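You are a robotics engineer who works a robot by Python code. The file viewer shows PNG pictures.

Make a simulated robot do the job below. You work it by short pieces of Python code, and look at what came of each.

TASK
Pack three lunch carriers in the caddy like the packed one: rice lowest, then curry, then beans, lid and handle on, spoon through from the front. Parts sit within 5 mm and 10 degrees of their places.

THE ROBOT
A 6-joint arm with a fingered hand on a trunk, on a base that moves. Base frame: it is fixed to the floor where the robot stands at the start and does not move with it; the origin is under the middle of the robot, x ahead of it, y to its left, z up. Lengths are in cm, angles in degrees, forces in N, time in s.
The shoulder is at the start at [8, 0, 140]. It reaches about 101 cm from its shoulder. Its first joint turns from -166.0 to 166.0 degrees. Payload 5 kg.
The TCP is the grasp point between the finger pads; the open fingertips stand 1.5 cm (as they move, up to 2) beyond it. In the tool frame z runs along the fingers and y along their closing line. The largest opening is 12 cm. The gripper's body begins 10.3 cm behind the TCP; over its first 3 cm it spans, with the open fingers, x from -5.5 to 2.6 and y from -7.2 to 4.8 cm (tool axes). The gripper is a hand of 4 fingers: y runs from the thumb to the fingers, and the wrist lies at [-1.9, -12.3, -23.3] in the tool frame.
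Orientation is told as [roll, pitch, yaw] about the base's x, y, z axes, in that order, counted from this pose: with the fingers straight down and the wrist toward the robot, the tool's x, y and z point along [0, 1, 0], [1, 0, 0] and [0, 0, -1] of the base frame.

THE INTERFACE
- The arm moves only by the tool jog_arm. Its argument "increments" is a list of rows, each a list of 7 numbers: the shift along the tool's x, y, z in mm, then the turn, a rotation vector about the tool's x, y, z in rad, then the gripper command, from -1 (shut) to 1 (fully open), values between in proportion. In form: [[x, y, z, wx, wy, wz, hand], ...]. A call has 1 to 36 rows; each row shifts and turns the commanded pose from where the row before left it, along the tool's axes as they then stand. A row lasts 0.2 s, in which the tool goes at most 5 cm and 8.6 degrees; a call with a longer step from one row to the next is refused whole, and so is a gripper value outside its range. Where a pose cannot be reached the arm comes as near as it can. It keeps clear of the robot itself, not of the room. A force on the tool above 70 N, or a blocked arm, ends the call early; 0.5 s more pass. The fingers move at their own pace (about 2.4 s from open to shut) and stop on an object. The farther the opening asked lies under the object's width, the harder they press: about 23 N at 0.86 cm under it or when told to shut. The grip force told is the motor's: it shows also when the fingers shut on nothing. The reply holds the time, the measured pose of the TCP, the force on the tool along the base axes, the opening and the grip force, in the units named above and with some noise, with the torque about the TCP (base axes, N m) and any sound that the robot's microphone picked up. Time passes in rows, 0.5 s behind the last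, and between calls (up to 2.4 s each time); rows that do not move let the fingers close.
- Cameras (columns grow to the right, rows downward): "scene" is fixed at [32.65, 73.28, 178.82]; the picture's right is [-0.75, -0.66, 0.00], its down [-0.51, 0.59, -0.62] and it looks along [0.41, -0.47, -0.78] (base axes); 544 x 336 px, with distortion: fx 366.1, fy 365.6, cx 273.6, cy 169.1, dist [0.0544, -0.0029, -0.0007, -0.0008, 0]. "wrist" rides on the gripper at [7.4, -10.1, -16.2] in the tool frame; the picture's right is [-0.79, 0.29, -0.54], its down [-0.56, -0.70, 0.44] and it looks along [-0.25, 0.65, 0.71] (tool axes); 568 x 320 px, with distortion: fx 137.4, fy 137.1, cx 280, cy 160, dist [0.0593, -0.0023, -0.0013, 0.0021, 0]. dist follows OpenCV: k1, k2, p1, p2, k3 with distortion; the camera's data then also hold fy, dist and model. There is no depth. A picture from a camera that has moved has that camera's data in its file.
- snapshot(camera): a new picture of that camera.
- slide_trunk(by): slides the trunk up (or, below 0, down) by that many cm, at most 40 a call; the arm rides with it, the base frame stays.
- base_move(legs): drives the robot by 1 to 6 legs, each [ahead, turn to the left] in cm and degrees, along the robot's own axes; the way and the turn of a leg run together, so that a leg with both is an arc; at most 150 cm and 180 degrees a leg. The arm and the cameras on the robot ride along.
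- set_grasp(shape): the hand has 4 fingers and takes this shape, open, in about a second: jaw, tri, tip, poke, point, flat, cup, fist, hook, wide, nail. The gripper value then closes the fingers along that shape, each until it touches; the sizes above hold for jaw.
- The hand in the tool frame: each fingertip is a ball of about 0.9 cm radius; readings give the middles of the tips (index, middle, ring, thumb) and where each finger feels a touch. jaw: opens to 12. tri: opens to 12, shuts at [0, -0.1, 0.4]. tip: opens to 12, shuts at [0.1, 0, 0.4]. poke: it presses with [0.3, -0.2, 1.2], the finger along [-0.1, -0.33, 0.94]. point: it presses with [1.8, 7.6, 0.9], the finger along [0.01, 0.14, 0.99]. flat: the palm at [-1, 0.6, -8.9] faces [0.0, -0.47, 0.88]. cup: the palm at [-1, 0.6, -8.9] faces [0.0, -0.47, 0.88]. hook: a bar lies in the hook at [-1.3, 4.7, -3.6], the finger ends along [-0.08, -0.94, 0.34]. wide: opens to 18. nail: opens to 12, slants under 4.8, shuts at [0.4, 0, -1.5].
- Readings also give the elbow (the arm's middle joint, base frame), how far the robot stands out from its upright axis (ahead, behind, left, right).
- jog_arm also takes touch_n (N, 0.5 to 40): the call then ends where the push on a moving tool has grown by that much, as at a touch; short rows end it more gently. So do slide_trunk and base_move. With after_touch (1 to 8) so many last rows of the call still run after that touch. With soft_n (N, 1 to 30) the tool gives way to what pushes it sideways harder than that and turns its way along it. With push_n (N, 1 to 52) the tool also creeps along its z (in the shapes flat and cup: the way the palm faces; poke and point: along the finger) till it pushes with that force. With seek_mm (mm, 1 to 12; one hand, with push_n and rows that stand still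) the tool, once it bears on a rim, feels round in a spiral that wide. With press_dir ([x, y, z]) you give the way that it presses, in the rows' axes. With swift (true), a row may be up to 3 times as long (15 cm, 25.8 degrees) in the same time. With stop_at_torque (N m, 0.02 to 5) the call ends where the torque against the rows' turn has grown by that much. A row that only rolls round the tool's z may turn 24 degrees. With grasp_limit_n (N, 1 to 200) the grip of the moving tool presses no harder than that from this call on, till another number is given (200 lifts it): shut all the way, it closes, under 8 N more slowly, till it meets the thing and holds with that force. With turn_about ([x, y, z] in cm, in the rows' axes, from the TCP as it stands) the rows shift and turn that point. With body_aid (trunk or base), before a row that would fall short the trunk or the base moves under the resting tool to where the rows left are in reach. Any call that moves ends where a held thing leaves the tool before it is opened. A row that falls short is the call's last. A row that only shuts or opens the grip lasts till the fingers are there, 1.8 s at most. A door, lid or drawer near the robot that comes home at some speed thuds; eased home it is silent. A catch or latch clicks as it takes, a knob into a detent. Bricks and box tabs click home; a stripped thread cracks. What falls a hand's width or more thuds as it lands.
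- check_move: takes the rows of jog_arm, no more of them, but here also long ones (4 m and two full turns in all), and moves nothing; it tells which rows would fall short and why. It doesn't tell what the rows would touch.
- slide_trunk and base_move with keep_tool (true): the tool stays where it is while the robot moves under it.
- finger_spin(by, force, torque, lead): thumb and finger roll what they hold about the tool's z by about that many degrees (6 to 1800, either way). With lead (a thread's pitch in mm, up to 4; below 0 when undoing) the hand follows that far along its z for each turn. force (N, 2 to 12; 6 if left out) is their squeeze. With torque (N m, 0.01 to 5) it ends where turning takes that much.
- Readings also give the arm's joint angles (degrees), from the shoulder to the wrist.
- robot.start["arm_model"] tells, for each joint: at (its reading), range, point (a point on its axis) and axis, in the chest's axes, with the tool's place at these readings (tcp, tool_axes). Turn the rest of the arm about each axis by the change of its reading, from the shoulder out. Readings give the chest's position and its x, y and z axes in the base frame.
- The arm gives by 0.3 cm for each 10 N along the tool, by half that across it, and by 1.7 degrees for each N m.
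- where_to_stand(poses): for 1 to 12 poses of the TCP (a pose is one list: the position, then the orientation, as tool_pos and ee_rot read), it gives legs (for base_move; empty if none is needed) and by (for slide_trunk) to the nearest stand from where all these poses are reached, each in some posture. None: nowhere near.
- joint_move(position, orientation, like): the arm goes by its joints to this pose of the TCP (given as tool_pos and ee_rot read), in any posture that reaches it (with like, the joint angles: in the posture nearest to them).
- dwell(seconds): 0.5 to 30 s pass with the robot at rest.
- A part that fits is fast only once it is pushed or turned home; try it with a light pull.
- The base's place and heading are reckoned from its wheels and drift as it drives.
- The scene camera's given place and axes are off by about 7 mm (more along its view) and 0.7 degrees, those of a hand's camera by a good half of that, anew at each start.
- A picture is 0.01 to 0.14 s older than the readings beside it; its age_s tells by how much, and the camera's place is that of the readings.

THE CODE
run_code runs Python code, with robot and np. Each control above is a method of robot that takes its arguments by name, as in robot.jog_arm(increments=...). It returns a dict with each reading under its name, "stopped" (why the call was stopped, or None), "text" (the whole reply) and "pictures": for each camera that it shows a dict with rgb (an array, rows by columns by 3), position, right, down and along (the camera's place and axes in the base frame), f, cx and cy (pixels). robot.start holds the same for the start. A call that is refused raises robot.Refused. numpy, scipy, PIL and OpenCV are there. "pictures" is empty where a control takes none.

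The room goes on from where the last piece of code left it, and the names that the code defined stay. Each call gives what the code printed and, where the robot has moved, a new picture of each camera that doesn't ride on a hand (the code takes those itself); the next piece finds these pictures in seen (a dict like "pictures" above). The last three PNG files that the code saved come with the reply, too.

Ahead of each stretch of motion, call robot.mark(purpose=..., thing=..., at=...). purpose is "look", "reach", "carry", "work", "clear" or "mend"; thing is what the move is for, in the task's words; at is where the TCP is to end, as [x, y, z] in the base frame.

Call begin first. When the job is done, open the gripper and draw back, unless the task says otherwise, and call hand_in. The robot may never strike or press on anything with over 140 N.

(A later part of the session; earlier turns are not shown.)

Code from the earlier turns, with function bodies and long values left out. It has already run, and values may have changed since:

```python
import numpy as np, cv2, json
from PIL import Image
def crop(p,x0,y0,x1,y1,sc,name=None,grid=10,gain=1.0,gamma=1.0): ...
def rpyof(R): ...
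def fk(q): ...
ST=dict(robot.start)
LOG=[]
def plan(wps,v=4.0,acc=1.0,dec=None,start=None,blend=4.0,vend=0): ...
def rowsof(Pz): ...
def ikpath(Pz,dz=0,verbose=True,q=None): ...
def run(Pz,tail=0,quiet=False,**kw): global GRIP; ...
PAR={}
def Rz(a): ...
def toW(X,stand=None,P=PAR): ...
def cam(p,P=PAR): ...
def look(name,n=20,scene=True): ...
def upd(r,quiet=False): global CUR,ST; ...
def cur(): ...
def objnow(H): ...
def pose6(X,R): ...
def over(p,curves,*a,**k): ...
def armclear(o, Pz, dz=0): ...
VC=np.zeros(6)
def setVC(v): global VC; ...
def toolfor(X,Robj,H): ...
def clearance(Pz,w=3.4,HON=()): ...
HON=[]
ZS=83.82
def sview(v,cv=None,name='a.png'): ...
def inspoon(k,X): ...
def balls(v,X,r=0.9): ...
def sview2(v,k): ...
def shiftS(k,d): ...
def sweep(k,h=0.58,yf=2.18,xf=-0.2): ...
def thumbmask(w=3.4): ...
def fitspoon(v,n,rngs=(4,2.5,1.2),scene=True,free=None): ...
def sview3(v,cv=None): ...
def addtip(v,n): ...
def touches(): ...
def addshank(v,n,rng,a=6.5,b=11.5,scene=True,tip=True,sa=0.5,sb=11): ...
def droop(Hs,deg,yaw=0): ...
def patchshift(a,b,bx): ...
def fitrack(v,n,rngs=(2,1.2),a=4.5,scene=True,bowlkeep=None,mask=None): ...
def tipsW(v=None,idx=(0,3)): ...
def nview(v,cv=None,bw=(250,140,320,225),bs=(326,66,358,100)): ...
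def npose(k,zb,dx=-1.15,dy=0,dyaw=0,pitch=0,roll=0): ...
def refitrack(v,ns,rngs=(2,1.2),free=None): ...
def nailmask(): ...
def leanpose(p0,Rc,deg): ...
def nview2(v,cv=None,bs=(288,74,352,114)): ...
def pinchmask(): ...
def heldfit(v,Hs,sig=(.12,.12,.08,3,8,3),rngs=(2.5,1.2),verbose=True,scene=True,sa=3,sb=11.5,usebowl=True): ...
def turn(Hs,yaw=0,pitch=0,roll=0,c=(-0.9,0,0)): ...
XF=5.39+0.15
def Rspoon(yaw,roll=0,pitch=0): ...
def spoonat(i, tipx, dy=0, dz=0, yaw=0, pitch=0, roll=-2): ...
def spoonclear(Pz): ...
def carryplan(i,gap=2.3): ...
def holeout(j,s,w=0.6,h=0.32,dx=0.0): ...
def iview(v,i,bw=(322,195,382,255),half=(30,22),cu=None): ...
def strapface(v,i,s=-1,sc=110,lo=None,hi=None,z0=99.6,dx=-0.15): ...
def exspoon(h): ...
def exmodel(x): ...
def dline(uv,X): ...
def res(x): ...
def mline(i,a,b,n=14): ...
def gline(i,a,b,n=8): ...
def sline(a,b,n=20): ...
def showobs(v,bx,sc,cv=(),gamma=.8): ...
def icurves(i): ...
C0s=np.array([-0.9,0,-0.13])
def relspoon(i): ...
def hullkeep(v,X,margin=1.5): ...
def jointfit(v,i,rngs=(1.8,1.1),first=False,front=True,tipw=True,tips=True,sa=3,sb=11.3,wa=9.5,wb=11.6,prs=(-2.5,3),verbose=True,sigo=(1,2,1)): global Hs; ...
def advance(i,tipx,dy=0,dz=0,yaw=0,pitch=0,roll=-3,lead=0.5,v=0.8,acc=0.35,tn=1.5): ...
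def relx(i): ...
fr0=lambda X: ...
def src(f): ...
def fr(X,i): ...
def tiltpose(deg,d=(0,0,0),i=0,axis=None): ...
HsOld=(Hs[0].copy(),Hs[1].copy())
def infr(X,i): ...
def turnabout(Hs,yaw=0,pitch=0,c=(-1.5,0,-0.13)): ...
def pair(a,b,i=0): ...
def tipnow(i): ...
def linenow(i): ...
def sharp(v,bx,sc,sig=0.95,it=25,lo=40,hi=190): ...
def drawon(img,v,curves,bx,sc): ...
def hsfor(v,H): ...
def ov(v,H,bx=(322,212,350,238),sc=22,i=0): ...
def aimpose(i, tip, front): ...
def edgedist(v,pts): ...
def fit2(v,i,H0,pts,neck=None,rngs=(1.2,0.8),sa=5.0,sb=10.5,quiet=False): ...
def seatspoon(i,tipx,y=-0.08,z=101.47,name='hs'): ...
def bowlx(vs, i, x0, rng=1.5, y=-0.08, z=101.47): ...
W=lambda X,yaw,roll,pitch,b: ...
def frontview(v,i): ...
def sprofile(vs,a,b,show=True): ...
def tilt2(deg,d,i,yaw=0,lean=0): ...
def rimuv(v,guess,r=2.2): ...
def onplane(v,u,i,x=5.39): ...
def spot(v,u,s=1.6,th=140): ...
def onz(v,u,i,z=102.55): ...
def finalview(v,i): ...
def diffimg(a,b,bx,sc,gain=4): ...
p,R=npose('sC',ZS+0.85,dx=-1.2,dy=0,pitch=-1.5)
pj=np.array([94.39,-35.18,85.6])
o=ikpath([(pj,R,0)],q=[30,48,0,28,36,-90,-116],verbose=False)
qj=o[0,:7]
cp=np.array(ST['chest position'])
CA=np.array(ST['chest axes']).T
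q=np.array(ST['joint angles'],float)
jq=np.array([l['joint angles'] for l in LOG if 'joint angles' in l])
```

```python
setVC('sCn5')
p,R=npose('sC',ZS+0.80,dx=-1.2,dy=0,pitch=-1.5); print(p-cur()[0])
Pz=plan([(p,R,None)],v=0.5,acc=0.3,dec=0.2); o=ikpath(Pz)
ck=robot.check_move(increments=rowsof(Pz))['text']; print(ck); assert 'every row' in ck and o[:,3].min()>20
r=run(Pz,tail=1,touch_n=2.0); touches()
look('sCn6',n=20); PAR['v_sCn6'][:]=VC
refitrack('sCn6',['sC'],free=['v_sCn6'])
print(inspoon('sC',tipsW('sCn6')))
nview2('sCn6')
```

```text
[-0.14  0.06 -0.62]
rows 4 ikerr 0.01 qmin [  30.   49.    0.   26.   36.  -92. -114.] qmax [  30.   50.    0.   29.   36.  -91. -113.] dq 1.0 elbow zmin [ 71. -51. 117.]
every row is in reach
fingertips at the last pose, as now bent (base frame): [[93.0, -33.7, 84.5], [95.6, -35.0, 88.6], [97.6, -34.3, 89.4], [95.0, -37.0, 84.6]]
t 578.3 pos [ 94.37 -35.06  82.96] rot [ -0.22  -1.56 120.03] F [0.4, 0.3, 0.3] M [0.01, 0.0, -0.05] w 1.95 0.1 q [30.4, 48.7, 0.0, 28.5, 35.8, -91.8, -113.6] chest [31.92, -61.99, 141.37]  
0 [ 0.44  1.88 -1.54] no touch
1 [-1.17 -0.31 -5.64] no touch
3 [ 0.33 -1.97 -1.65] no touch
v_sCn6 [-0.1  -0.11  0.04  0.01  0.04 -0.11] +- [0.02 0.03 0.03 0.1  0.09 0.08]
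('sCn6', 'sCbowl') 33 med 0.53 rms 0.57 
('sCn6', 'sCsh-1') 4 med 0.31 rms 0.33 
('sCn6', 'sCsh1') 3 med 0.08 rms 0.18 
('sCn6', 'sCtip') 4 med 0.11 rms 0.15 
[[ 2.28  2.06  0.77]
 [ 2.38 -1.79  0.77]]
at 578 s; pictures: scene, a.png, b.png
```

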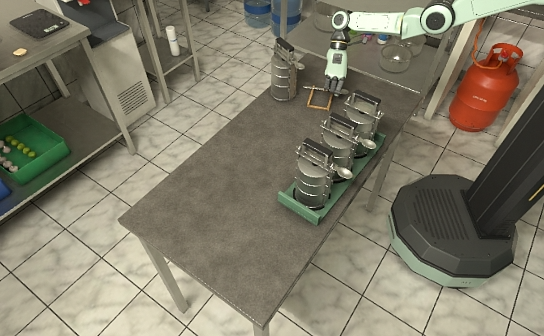

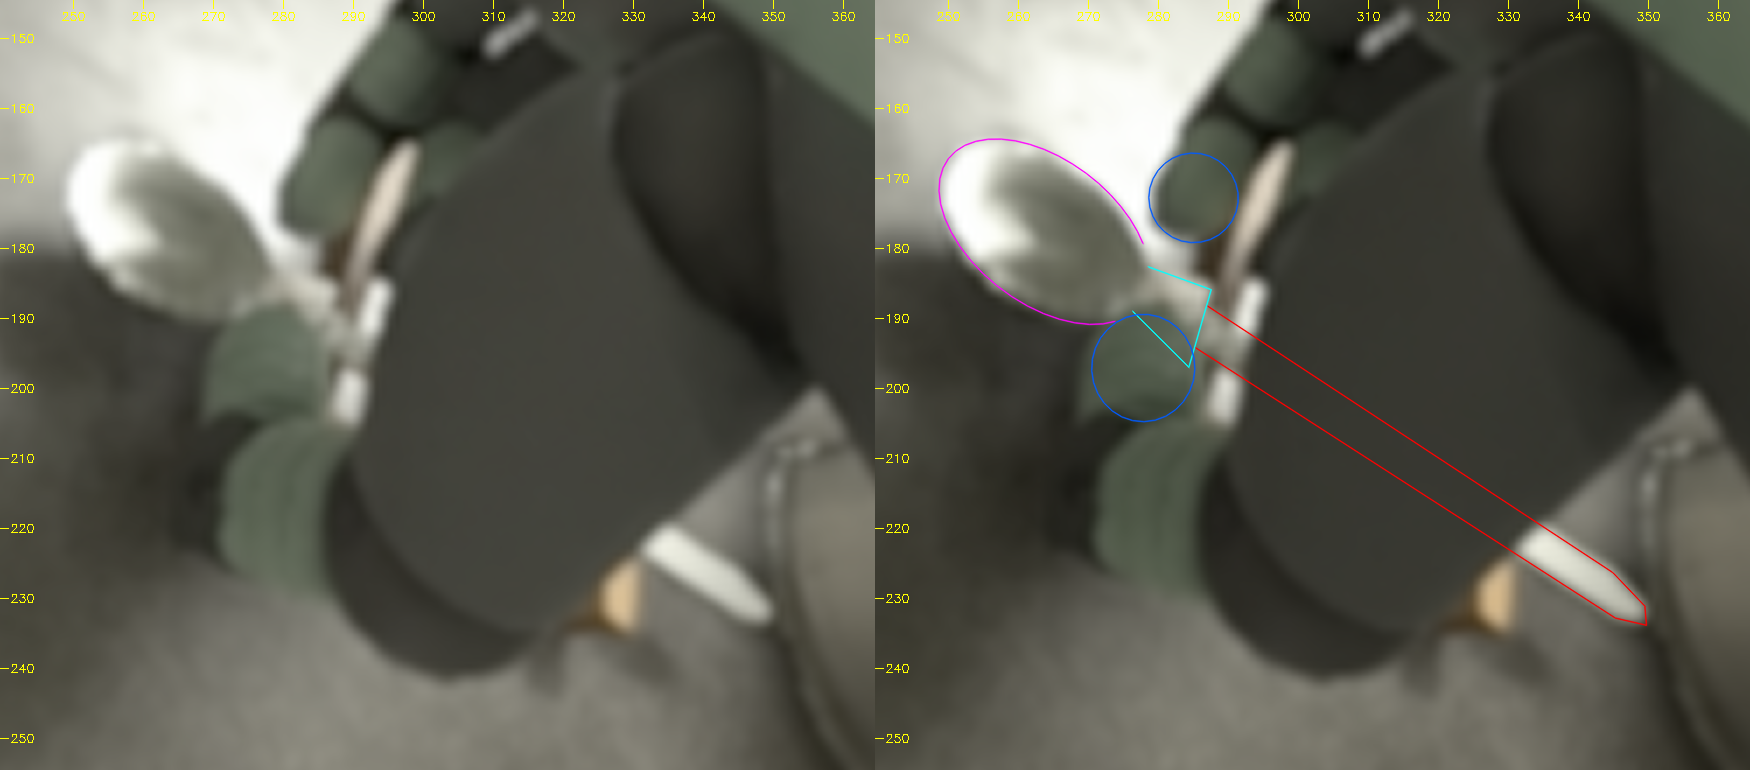

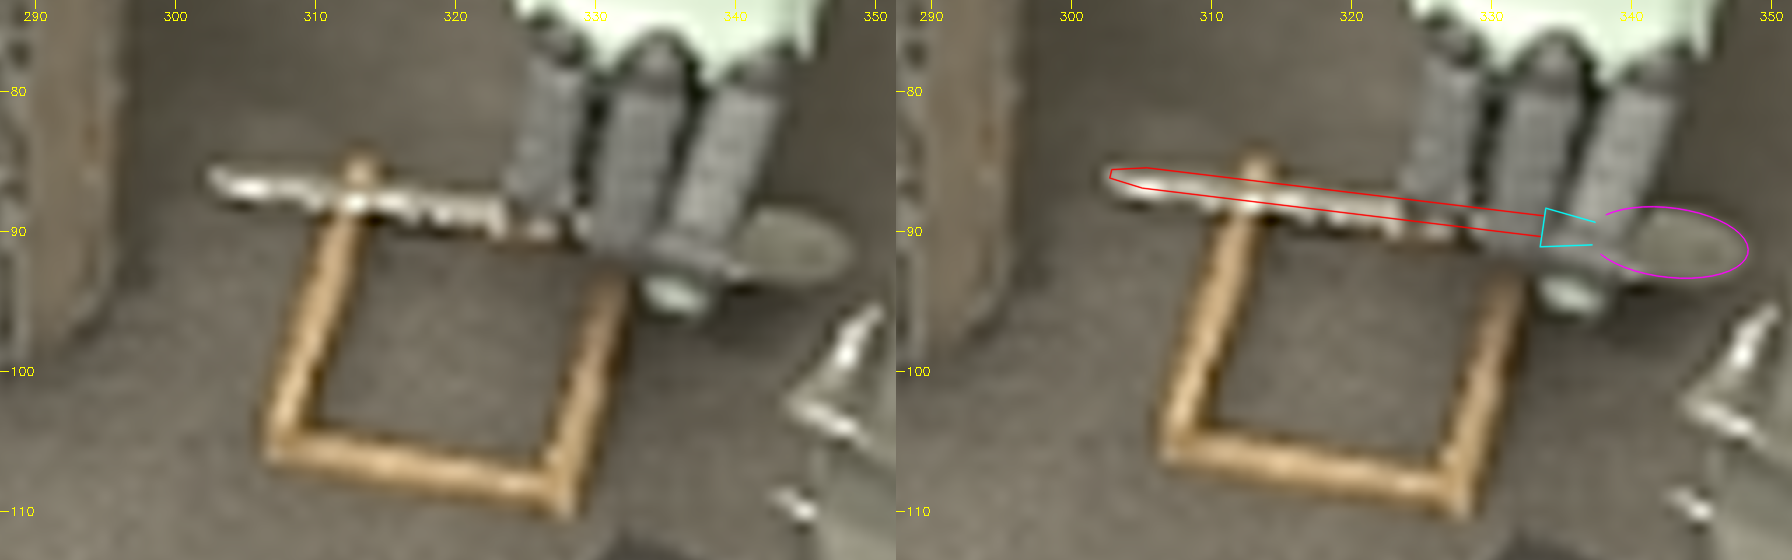

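```python
setVC('sCn6')
r=upd(robot.jog_arm(increments=[[0,0,0,0,0,0,-1]]*2,grasp_limit_n=5)); GRIP=-1
touches()
look('sCn7',n=20); PAR['v_sCn7'][:]=VC
nview2('sCn7')
```

```text
t 579.6 pos [ 94.29 -35.21  82.94] rot [ -0.09  -1.41 120.06] F [0.2, 0.2, 0.6] M [0.02, 0.0, -0.01] w 0.8 5.2 q [30.4, 48.8, 0.0, 28.0, 35.8, -91.5, -113.8] chest [31.92, -61.99, 141.37]  
    {'mean force': [0.1, -0.13, 0.25], 'touch': [[0.01, 0.5, -0.71], None, None, [0.02, -0.9, -0.68]]}
0 [ 0.48  1.11 -1.53] [0.01, 0.5, -0.71] r 1.12 contact over centre by -0.82 dx -0.47
1 [-1.17 -0.4  -6.09] no touch
3 [ 0.33 -1.61 -1.65] [0.02, -0.9, -0.68] r 1.24 contact over centre by -0.97 dx -0.31
at 580 s; pictures: scene, a.png, b.png
```

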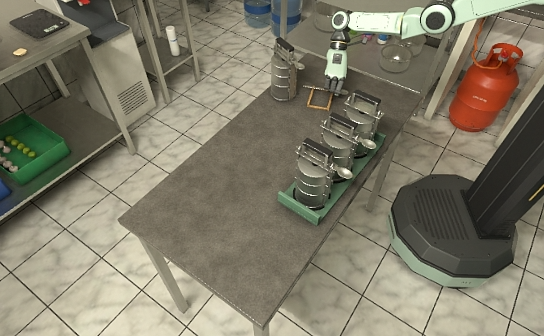

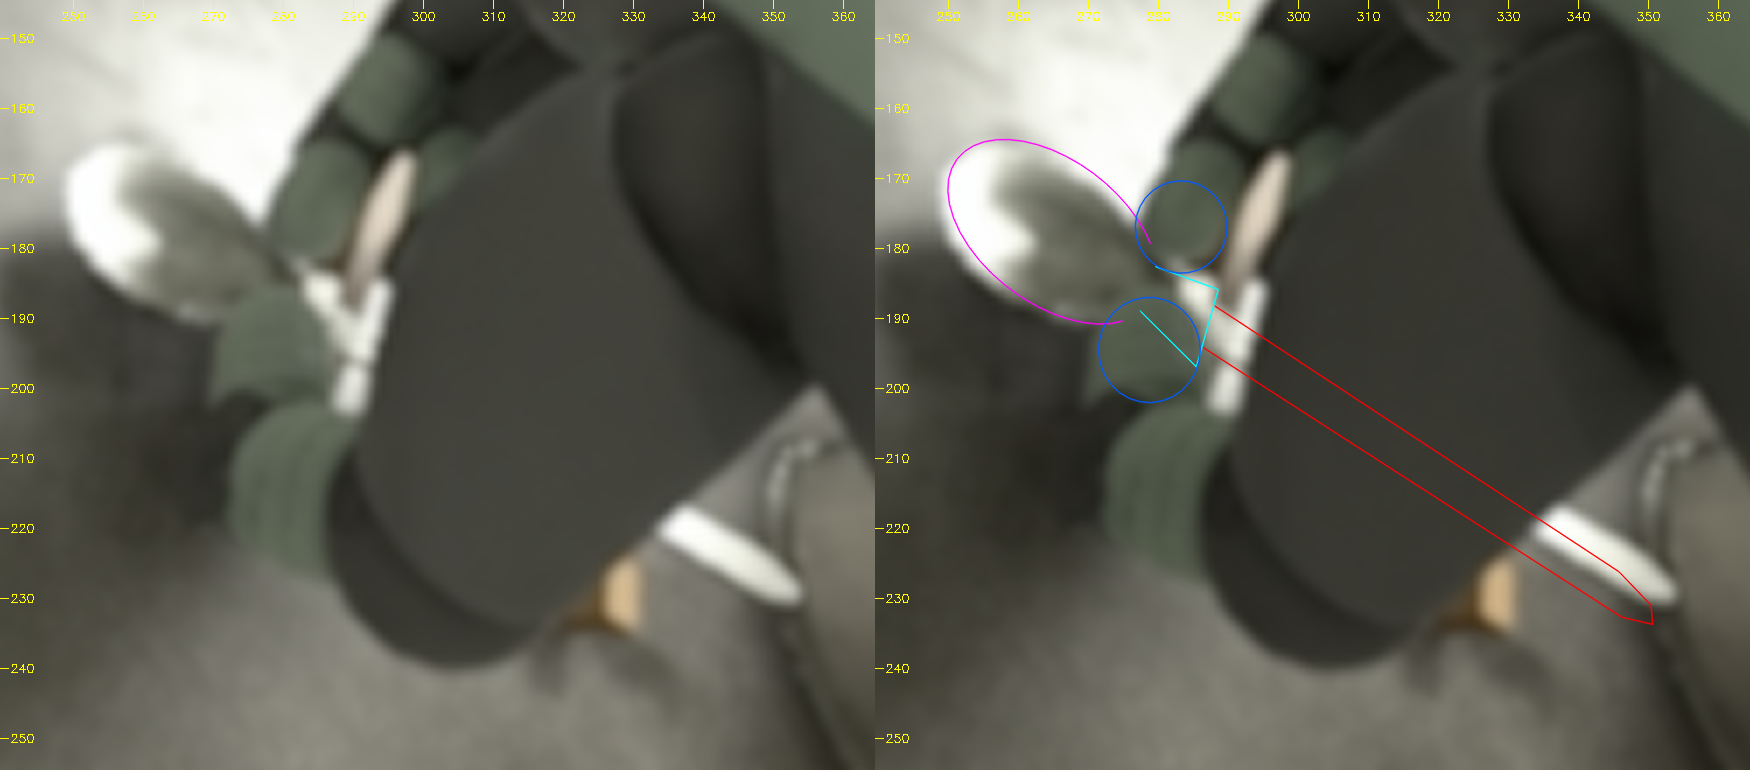

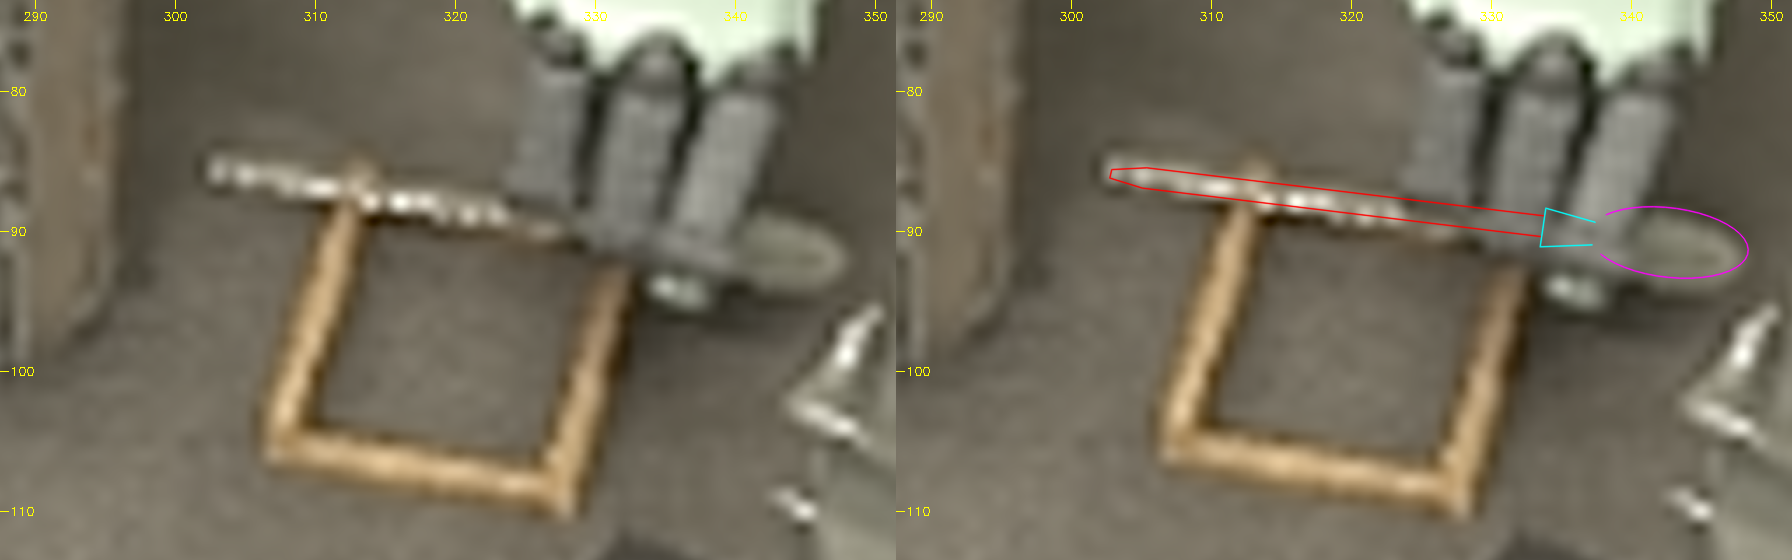

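```python
robot.mark(purpose='carry',thing='spoon',at=[57.0,-14.0,100.9])
p0,Rc=cur()
Pz=plan([(p0+[-0.3,-0.15,2.0],Rc,None)],v=0.7,acc=0.3,dec=0.25); o=ikpath(Pz)
r=run(Pz,tail=1); touches()
look('sCl1',n=30); PAR['v_sCl1'][:]=VC
Hs=heldfit('sCl1',HsOld,sig=(.15,.15,.1,4,8,4),rngs=(3,1.5,1.2))
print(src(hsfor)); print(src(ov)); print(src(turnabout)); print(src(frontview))
nview2('sCl1',cv=spooncurves('hs') if 'spooncurves' in globals() else None)
```

```text
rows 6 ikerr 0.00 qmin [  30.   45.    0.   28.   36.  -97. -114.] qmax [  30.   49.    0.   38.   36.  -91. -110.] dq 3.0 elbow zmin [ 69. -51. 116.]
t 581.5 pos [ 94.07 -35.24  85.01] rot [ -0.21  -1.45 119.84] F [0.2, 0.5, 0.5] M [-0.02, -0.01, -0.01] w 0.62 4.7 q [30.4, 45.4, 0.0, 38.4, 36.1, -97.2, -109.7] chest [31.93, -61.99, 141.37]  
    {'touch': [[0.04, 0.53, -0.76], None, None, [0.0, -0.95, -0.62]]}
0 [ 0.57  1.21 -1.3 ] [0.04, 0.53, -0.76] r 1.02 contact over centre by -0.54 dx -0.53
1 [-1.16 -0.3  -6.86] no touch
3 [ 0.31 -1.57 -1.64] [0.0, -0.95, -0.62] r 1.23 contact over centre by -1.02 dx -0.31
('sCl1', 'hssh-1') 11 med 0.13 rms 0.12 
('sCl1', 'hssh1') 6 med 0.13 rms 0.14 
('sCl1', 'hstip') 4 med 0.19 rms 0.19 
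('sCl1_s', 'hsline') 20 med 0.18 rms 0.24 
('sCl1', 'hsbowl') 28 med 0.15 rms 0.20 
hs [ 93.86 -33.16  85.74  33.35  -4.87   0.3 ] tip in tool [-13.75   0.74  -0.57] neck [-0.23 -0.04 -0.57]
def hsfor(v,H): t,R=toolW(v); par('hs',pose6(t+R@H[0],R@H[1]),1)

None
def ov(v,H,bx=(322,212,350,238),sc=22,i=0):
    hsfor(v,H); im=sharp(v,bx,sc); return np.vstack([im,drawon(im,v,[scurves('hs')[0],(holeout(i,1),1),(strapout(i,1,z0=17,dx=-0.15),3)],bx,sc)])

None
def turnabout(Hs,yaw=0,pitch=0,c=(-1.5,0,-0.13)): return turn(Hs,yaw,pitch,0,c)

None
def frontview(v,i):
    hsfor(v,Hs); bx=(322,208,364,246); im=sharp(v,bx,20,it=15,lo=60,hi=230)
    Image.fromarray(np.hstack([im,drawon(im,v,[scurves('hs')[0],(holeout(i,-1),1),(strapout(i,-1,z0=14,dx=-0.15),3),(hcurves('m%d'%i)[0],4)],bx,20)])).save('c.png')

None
at 582 s; pictures: scene, a.png, b.png
```

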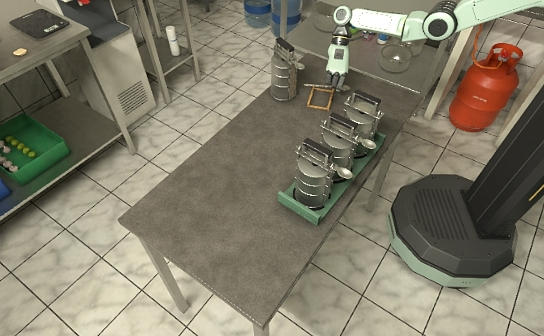

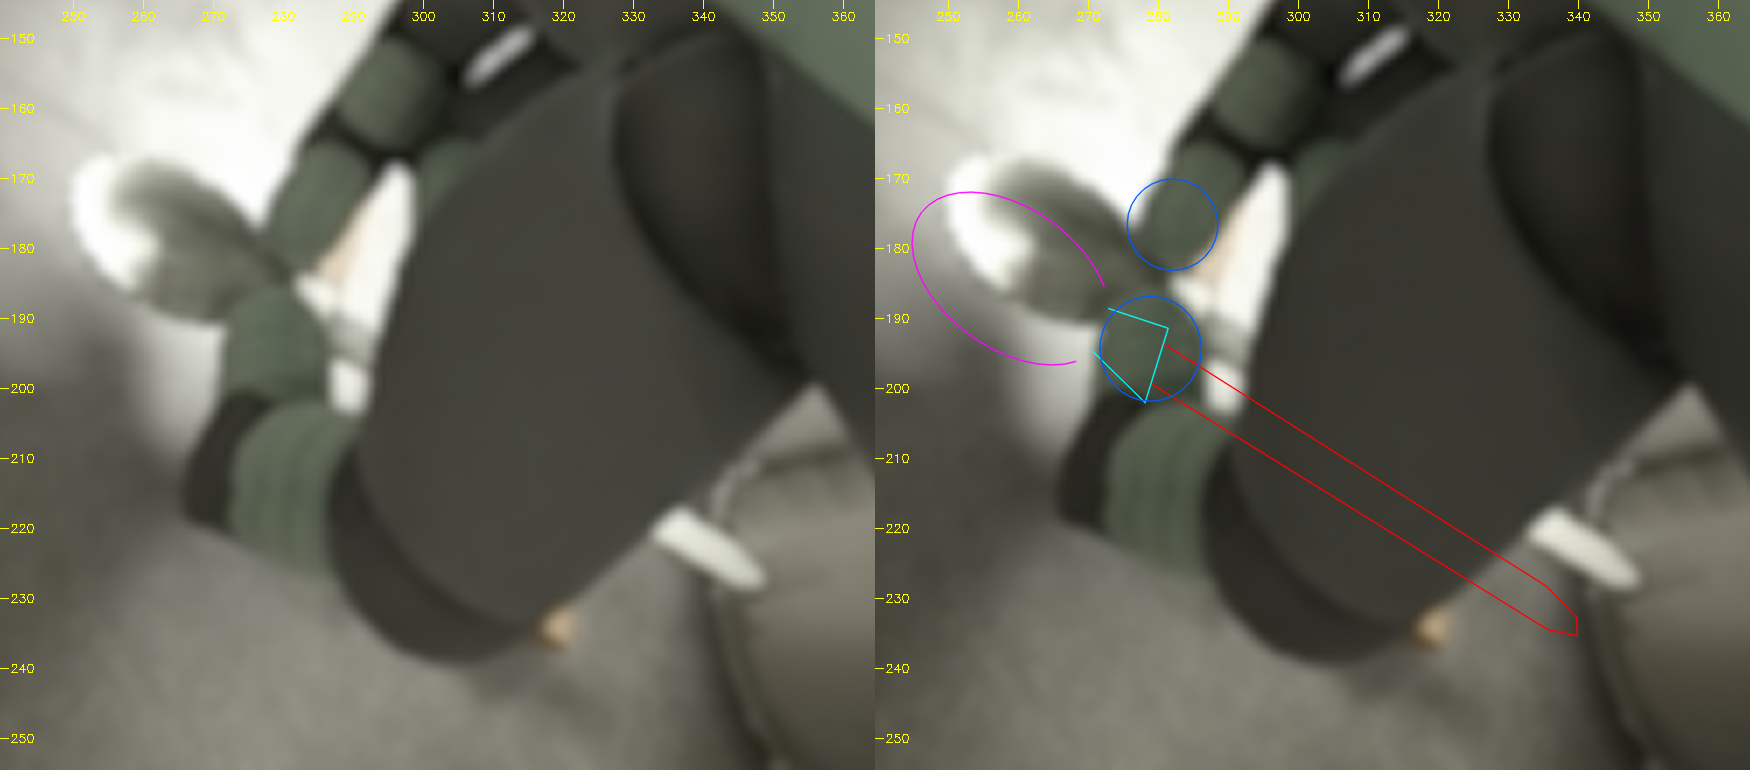

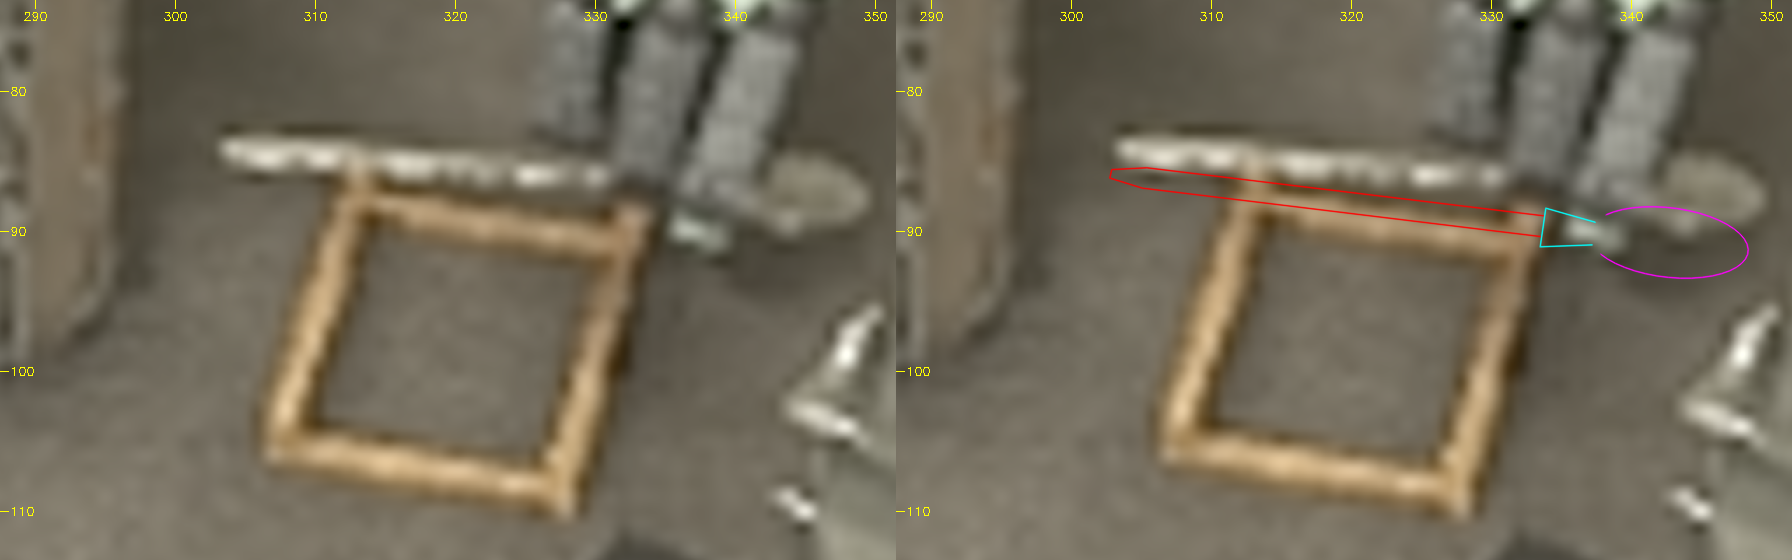

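```python
r=upd(robot.dwell(seconds=1.0)); touches()
look('sCl2',n=30); PAR['v_sCl2'][:]=VC
H2=heldfit('sCl2',Hs,sig=(.15,.15,.1,4,8,4),rngs=(1.5,1.2))
bx=(240,160,360,240)
Image.fromarray(np.hstack([crop(cam('sCl1'),*bx,7,gamma=.7),crop(cam('sCl2'),*bx,7,gamma=.7)])).save('a.png')
print(Hs,H2,HsOld,sep='\n')
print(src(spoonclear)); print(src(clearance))
```

```text
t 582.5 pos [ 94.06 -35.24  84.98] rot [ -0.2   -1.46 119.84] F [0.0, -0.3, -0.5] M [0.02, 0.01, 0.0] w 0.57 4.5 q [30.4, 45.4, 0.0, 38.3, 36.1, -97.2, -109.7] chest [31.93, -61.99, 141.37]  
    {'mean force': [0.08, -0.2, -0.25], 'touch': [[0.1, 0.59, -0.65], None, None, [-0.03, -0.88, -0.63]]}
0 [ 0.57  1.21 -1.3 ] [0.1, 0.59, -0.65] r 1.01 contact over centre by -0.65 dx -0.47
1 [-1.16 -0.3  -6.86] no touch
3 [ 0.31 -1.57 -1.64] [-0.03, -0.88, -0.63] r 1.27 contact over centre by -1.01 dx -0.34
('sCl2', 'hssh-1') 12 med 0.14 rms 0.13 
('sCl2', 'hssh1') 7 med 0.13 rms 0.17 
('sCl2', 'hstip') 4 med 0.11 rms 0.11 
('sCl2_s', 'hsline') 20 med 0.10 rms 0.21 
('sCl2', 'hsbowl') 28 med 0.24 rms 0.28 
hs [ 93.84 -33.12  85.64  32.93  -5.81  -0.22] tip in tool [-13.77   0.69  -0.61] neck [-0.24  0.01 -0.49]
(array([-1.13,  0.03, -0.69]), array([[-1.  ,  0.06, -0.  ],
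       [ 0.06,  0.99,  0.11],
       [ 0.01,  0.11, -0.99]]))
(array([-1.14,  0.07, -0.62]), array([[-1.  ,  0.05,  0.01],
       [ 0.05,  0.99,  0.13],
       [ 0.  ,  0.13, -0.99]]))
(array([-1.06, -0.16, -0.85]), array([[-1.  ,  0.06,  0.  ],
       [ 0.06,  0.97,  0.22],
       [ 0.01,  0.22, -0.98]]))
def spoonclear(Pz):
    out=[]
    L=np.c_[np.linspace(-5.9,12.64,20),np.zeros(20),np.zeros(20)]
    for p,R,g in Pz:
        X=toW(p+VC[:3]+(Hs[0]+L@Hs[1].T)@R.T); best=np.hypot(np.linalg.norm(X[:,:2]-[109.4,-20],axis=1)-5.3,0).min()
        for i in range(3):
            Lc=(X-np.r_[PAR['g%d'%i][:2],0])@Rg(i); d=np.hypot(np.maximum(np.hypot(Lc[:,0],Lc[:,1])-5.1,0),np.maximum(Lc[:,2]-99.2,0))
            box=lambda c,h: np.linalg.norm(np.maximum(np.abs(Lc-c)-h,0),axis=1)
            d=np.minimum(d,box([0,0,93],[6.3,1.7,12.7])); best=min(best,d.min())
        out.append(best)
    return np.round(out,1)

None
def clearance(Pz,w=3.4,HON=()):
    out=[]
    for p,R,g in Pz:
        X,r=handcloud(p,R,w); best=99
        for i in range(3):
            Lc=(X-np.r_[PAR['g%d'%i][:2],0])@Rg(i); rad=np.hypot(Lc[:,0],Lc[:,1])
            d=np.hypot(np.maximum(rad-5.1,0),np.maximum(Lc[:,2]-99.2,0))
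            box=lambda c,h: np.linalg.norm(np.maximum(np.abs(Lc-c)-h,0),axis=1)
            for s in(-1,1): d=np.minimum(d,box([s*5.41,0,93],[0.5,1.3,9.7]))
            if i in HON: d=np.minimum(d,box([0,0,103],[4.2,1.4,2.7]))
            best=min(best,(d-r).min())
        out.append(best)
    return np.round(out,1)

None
at 583 s; pictures: scene, a.png
```

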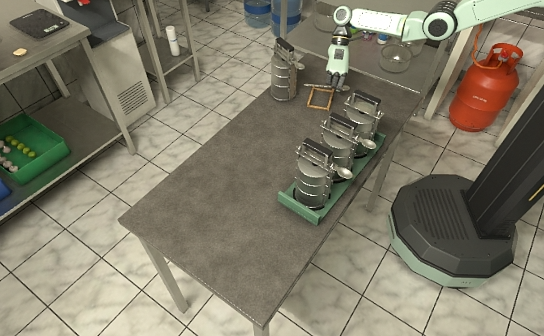

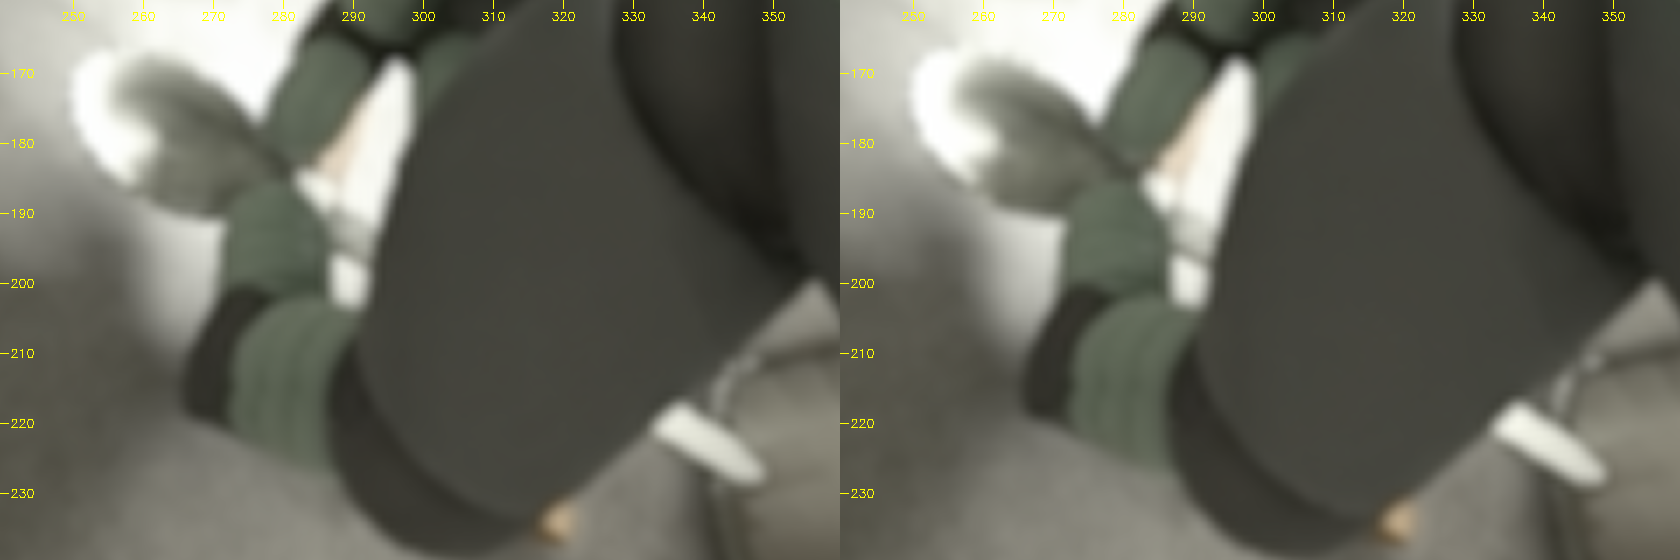

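```python
Hm=((Hs[0]+H2[0])/2,H2[1])
u_=np.array([7.4,-10.1,-16.2])-(Hm[0]+Hm[1]@C0s); u_/=np.linalg.norm(u_)
Hs=(Hm[0]+0.24*u_,Hm[1]); print(Hs[0]+Hs[1]@C0s,Hs[0]+Hs[1]@[12.64,0,0])
try:
    Pz=carryplan(2)
    o=ikpath(Pz); print(o[:,:8].round(0)); print(Pz[-1][0])
    print(robot.check_move(increments=rowsof(Pz))['text'])
except AssertionError as e: print('assert',e)
```

```text
[-0.15 -0.13 -0.71] [-13.67   0.55  -0.84]
rows 25 ikerr 0.01 qmin [ -20.  -10.    0.   38.   20. -111. -110.] qmax [ 32.  45.   0. 147.  42. -97. -20.] dq 9.0 elbow zmin [ 38. -57. 100.]
(np.float64(25.3), array([ 68., -50., 116.])) hand [18.2 18.2 18.2 18.2 17.9 16.9 14.9 12.5 10.   7.8  6.1  4.8  4.3  4.9  6.6  8.3 10.3 12.  13.  12.6 12.1 11.8 11.6 11.4 11.4 11.3] spoon [ 2.8  3.   3.6  4.5  5.7  7.1  8.5 10.3 12.5 14.6 12.9 11.5 10.4  9.5  8.8  8.2  8.1  8.3  8.2  6.   4.   2.6  1.9  1.7  1.6  1.5]
rows 25 ikerr 0.01 qmin [ -20.  -10.    0.   38.   20. -111. -110.] qmax [ 32.  45.   0. 147.  42. -97. -20.] dq 9.0 elbow zmin [ 38. -57. 100.]
[[  30.   45.    0.   38.   36.  -97. -110.    0.]
 [  30.   45.    0.   40.   36.  -98. -109.    0.]
 [  31.   43.    0.   44.   36. -100. -108.    0.]
 [  31.   41.    0.   50.   37. -102. -105.    0.]
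 [  32.   38.    0.   57.   37. -106. -102.    0.]
 [  32.   34.    0.   66.   39. -109.  -97.    0.]
 [  31.   30.    0.   75.   40. -110.  -91.    0.]
 [  30.   25.    0.   84.   41. -111.  -84.    0.]
 [  28.   20.    0.   94.   42. -111.  -77.    0.]
 [  26.   16.    0.  102.   42. -110.  -70.    0.]
 [  24.   12.    0.  110.   42. -110.  -64.    0.]
 [  22.    8.    0.  116.   41. -109.  -58.    0.]
 [  19.    5.    0.  123.   40. -109.  -53.    0.]
 [  16.    1.    0.  128.   39. -108.  -49.    0.]
 [  13.   -2.    0.  134.   38. -108.  -45.    0.]
 [   8.   -5.    0.  139.   36. -107.  -40.    0.]
 [   3.   -8.    0.  143.   33. -105.  -36.    0.]
 [  -3.  -10.    0.  146.   29. -103.  -31.    0.]
 [ -10.   -9.    0.  147.   26. -102.  -26.    0.]
 [ -14.   -7.    0.  145.   24. -101.  -24.    0.]
 [ -16.   -5.    0.  142.   23. -100.  -22.    0.]
 [ -18.   -2.    0.  140.   22. -100.  -22.    0.]
 [ -19.   -1.    0.  138.   21.  -99.  -21.    0.]
 [ -20.    0.    0.  137.   21.  -99.  -21.    0.]
 [ -20.    1.    0.  136.   20.  -99.  -20.    0.]
 [ -20.    1.    0.  136.   20.  -98.  -20.    0.]]
[ 50.91 -15.64 100.92]
would fall short: row 18 (row 18: joint 3 at its end (1 is at the shoulder); short by 1.9 cm and 0.0 degrees; another posture of the arm reaches the last pose; with body_aid the robot looks for a place from which the rows are in reach)
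fingertips at the last pose, as now bent (base frame): [[50.3, -14.9, 102.7], [52.1, -16.8, 107.9], [54.2, -17.2, 108.7], [50.6, -17.7, 102.6]]
at 583 s; pictures: scene
```

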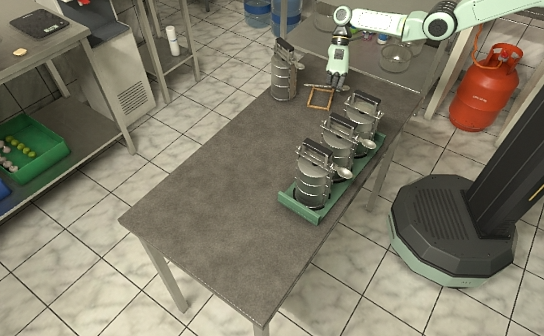

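```python
def carryR(gap=2.3,c=(52.5,-24.0,98.0),b=8):
    X0,Rs=objnow(Hs); y0=pose6(X0,Rs)[3]; Wc=lambda X,yaw,roll,b:(*toolfor(X,Rspoon(yaw,roll),Hs),None,b)
    wp=[Wc(X0+Rz(y0)@[-3.5,-0.8,3.2],y0-2,-6,3),Wc([73,-29.0,93.5],8,-5,8),Wc(list(c),2,-3,b),(*spoonat(2,-XF-gap-0.8,-3.5,-0.3),None,2.5),(*spoonat(2,-XF-gap),None)]
    Pz=plan(wp,v=3.4,acc=0.5,dec=0.4); o=ikpath(Pz); print(armclear(o,Pz),'hand',clearance(Pz,4.5,HON),'spoon',spoonclear(Pz))
    return Pz,o
Pz,o=carryR()
print(o[:,3].round(0)); print(np.array([toW(p) for p,_,_ in Pz]).round(1))
print(robot.check_move(increments=rowsof(Pz))['text'])
```

```text
rows 24 ikerr 0.01 qmin [ -20.  -10.    0.   38.   20. -109. -110.] qmax [ 32.  45.   0. 141.  41. -97. -20.] dq 9.0 elbow zmin [ 38. -57. 100.]
(np.float64(25.3), array([ 68., -50., 116.])) hand [18.2 18.2 18.2 18.2 17.8 16.4 14.1 11.5  9.   6.8  5.2  3.8  3.4  4.1  5.7  7.2  8.3  9.7 10.6 11.2 11.5 11.6 11.4 11.4 11.3] spoon [ 2.8  3.   3.7  4.7  6.   7.4  8.9 10.9 13.1 13.7 11.9 10.4  9.2  8.2  7.3  6.4  5.9  5.7  5.2  3.8  2.6  1.9  1.7  1.6  1.5]
[ 38.  40.  44.  50.  58.  68.  77.  86.  94. 102. 109. 115. 121. 126. 130. 135. 138. 140. 141. 141. 140. 138. 137. 136. 136.]
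[[ 93.  -33.6  85. ]
 [ 92.8 -33.8  85.2]
 [ 92.4 -34.2  85.7]
 [ 91.7 -34.9  86.6]
 [ 90.4 -35.5  87.7]
 [ 88.4 -35.3  88.6]
 [ 85.9 -34.4  89.3]
 [ 82.9 -33.2  90. ]
 [ 79.9 -32.   90.7]
 [ 76.8 -30.8  91.5]
 [ 73.6 -29.7  92.2]
 [ 70.5 -28.7  92.9]
 [ 67.3 -27.7  93.7]
 [ 64.1 -26.9  94.4]
 [ 60.9 -26.1  95.1]
 [ 57.7 -25.3  95.8]
 [ 54.6 -24.2  96.6]
 [ 52.1 -22.8  97.6]
 [ 50.5 -21.1  98.7]
 [ 49.8 -19.3  99.8]
 [ 49.4 -17.6 100.4]
 [ 49.4 -16.2 100.7]
 [ 49.6 -15.2 100.9]
 [ 49.7 -14.6 100.9]
 [ 49.7 -14.3 100.9]]
every row is in reach
fingertips at the last pose, as now bent (base frame): [[50.3, -14.9, 102.7], [52.1, -16.8, 108.0], [54.2, -17.1, 108.7], [50.6, -17.7, 102.7]]
at 583 s; pictures: scene
```

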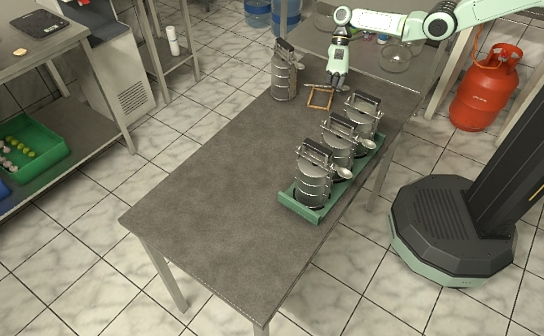

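```python
X0,Rs=objnow(Hs); y0=pose6(X0,Rs)[3]; Wc=lambda X,yaw,roll,b:(*toolfor(X,Rspoon(yaw,roll),Hs),None,b)
gap=2.5
wp=[Wc(X0+Rz(y0)@[-3.5,-0.8,3.2],y0-2,-6,3),Wc([73,-30.0,94.0],8,-5,8),Wc([52.5,-24.0,98.2],2,-3,8),(*spoonat(2,-XF-gap-0.8,-3.5,-0.2),None,2.5),(*spoonat(2,-XF-gap),None)]
Pz=plan(wp,v=3.4,acc=0.5,dec=0.4); o=ikpath(Pz); print(armclear(o,Pz),'hand',clearance(Pz,4.5,HON).min(),'spoon',spoonclear(Pz))
ck=robot.check_move(increments=rowsof(Pz))['text']; print(ck); assert 'every row' in ck
robot.mark(purpose='carry',thing='spoon',at=[float(x) for x in Pz[-1][0].round(1)])
r=run(Pz,tail=1); touches()
look('R1',n=30); PAR['v_R1'][:]=VC
frontview('R1',2)
bx=(240,150,420,290)
hsfor('R1',Hs)
Image.fromarray(np.hstack([crop(cam('R1'),*bx,5,gamma=.8),over(cam('R1'),icurves(2),bx,5)])).save('a.png')
```

```text
rows 24 ikerr 0.01 qmin [ -20.   -9.    0.   38.   20. -110. -110.] qmax [ 32.  45.   0. 141.  42. -97. -20.] dq 9.0 elbow zmin [ 38. -57. 100.]
(np.float64(25.3), array([ 68., -50., 116.])) hand 4.1 spoon [ 2.8  3.   3.7  4.7  6.   7.5  9.1 11.1 13.5 14.3 12.6 11.2  9.9  8.8  7.7  6.7  6.1  5.8  5.3  3.9  2.7  2.1  1.9  1.8  1.7]
every row is in reach
fingertips at the last pose, as now bent (base frame): [[50.1, -14.9, 102.7], [51.9, -16.8, 108.0], [54.0, -17.1, 108.7], [50.4, -17.7, 102.7]]
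t 587.8 pos [ 50.56 -15.82 101.35] rot [ 0.39 -5.31 91.15] F [0.2, -0.8, 0.4] M [-0.02, 0.03, 0.02] w 0.63 4.5 q [-20.0, 1.3, 0.0, 136.5, 20.7, -99.4, -20.0] chest [31.91, -61.98, 141.37]  
    {'touch': [[0.11, 0.52, -0.71], None, None, [0.08, -0.93, -0.69]]}
0 [ 0.57  1.21 -1.3 ] [0.11, 0.52, -0.71] r 1.02 contact over centre by -0.59 dx -0.46
1 [-1.16 -0.3  -6.86] no touch
3 [ 0.31 -1.57 -1.64] [0.08, -0.93, -0.69] r 1.17 contact over centre by -0.95 dx -0.23
at 588 s; pictures: scene, c.png, a.png
```

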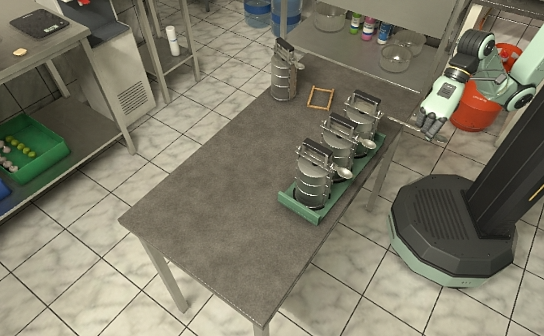

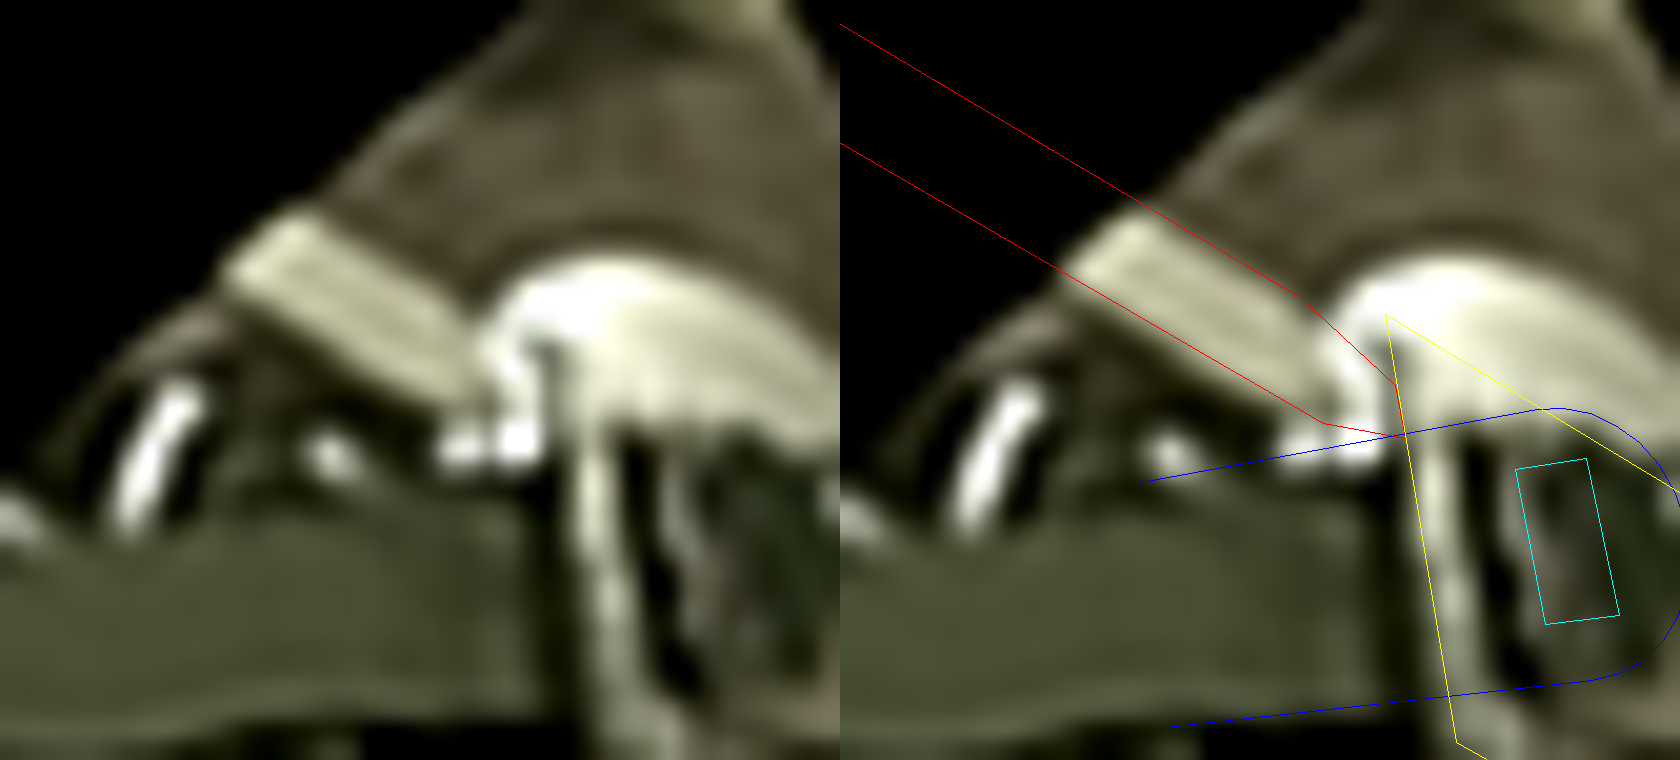

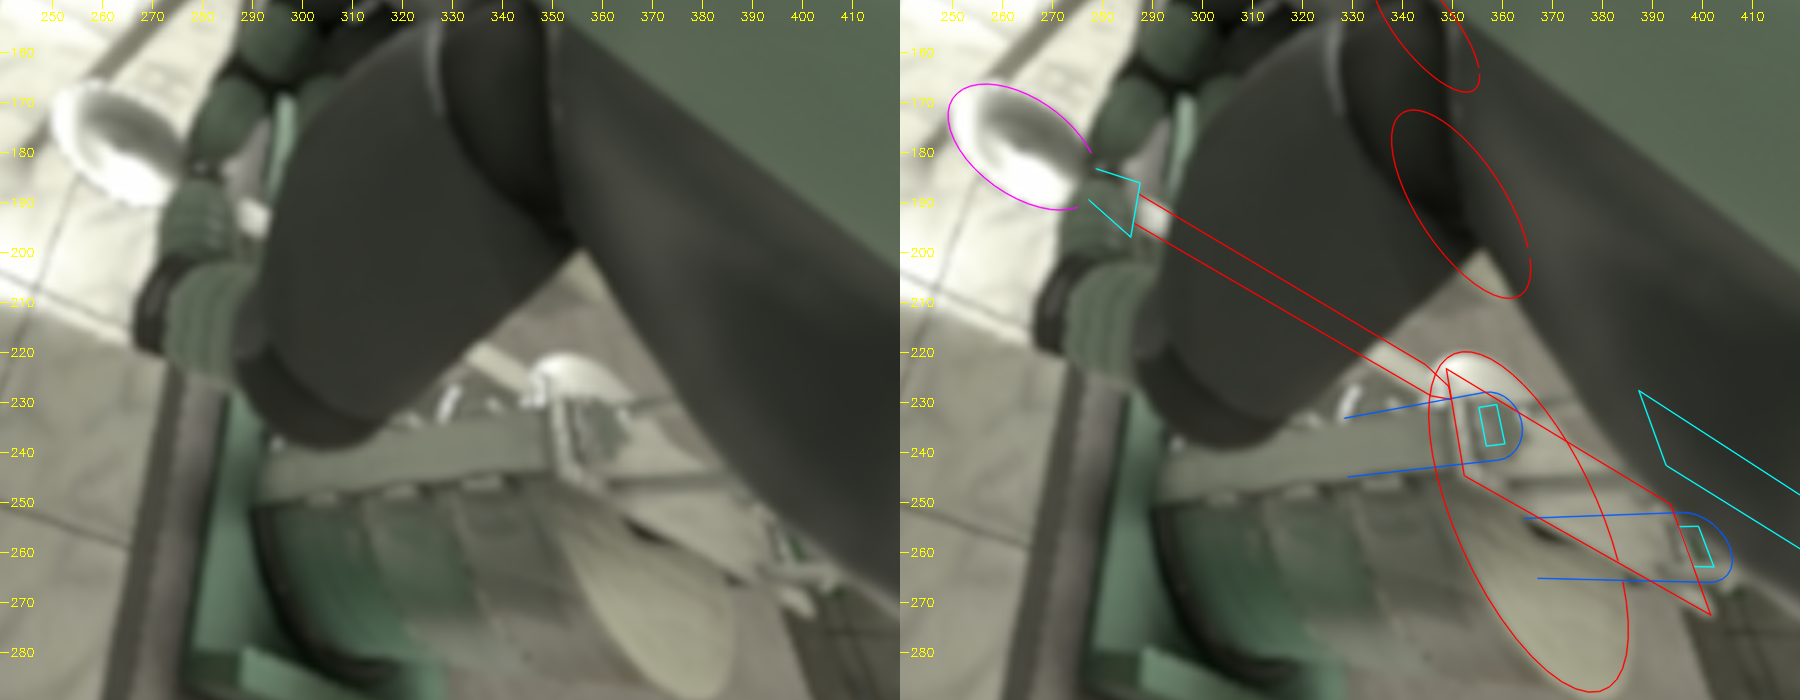

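```python
print(PAR['m2'],PAR['g2'],PAR['m1'],PAR['g1'],PAR['m0'],PAR['g0'])
m2old=PAR['m2'].copy(); g2old=PAR['g2'].copy(); HsR0=Hs; VC0=VC.copy()
PAR['m2'][2]=100.69
jointfit('R1',2,rngs=(2.6,1.6,1.0),first=True,tipw=False,sigo=(2,4,2))
frontview('R1',2)
```

```text
[ 71.08 -13.1  100.6    4.09   0.     0.  ] [ 71.08 -13.1    4.09] [ 70.25   0.35 100.72   4.52  -0.26  -0.18] [70.23  0.33  4.41] [ 69.27  13.83 100.69   4.69   0.42   0.46] [69.24 13.96  5.45]
('R1', 'pf') 6 med 0.12 rms 0.18 
('R1', 'gl') 4 med 0.25 rms 0.29 
('R1', 'pr') 13 med 0.16 rms 0.24 
('R1', 'lid2') 17 med 0.12 rms 0.14 
('R1', 'sr') 7 med 0.12 rms 0.14 
('R1', 'sl') 5 med 0.20 rms 0.22 
('R1', 'sb') 28 med 0.23 rms 0.39 
('R1_s', 'pl') 29 med 0.11 rms 0.16 
('R1_s', 'pf') 6 med 0.19 rms 0.23 
('R1_s', 'sl') 26 med 0.22 rms 0.33 
('R1', 'lid1') 3 med 0.18 rms 0.16 
('R1_s', 'st') 4 med 0.09 rms 0.14 
VC [-0.17  0.03 -0.03  0.02  0.06 -0.08] m2 [ 70.94 -13.14 100.77   4.29   0.18  -0.14] g2 [ 70.95 -13.07   4.03] tip in tool [-13.7    0.45  -0.8 ] neck [-0.17 -0.13 -0.71]
tip [ -8.11  -0.12 101.91] | near y -0.12 over plate 0.86 | far y -0.15 over plate 0.76 | yaw -0.15 roll -3.6 pitch 0.40 plate z 101.03 101.06
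at 588 s; pictures: a.png, b.png, c.png
```

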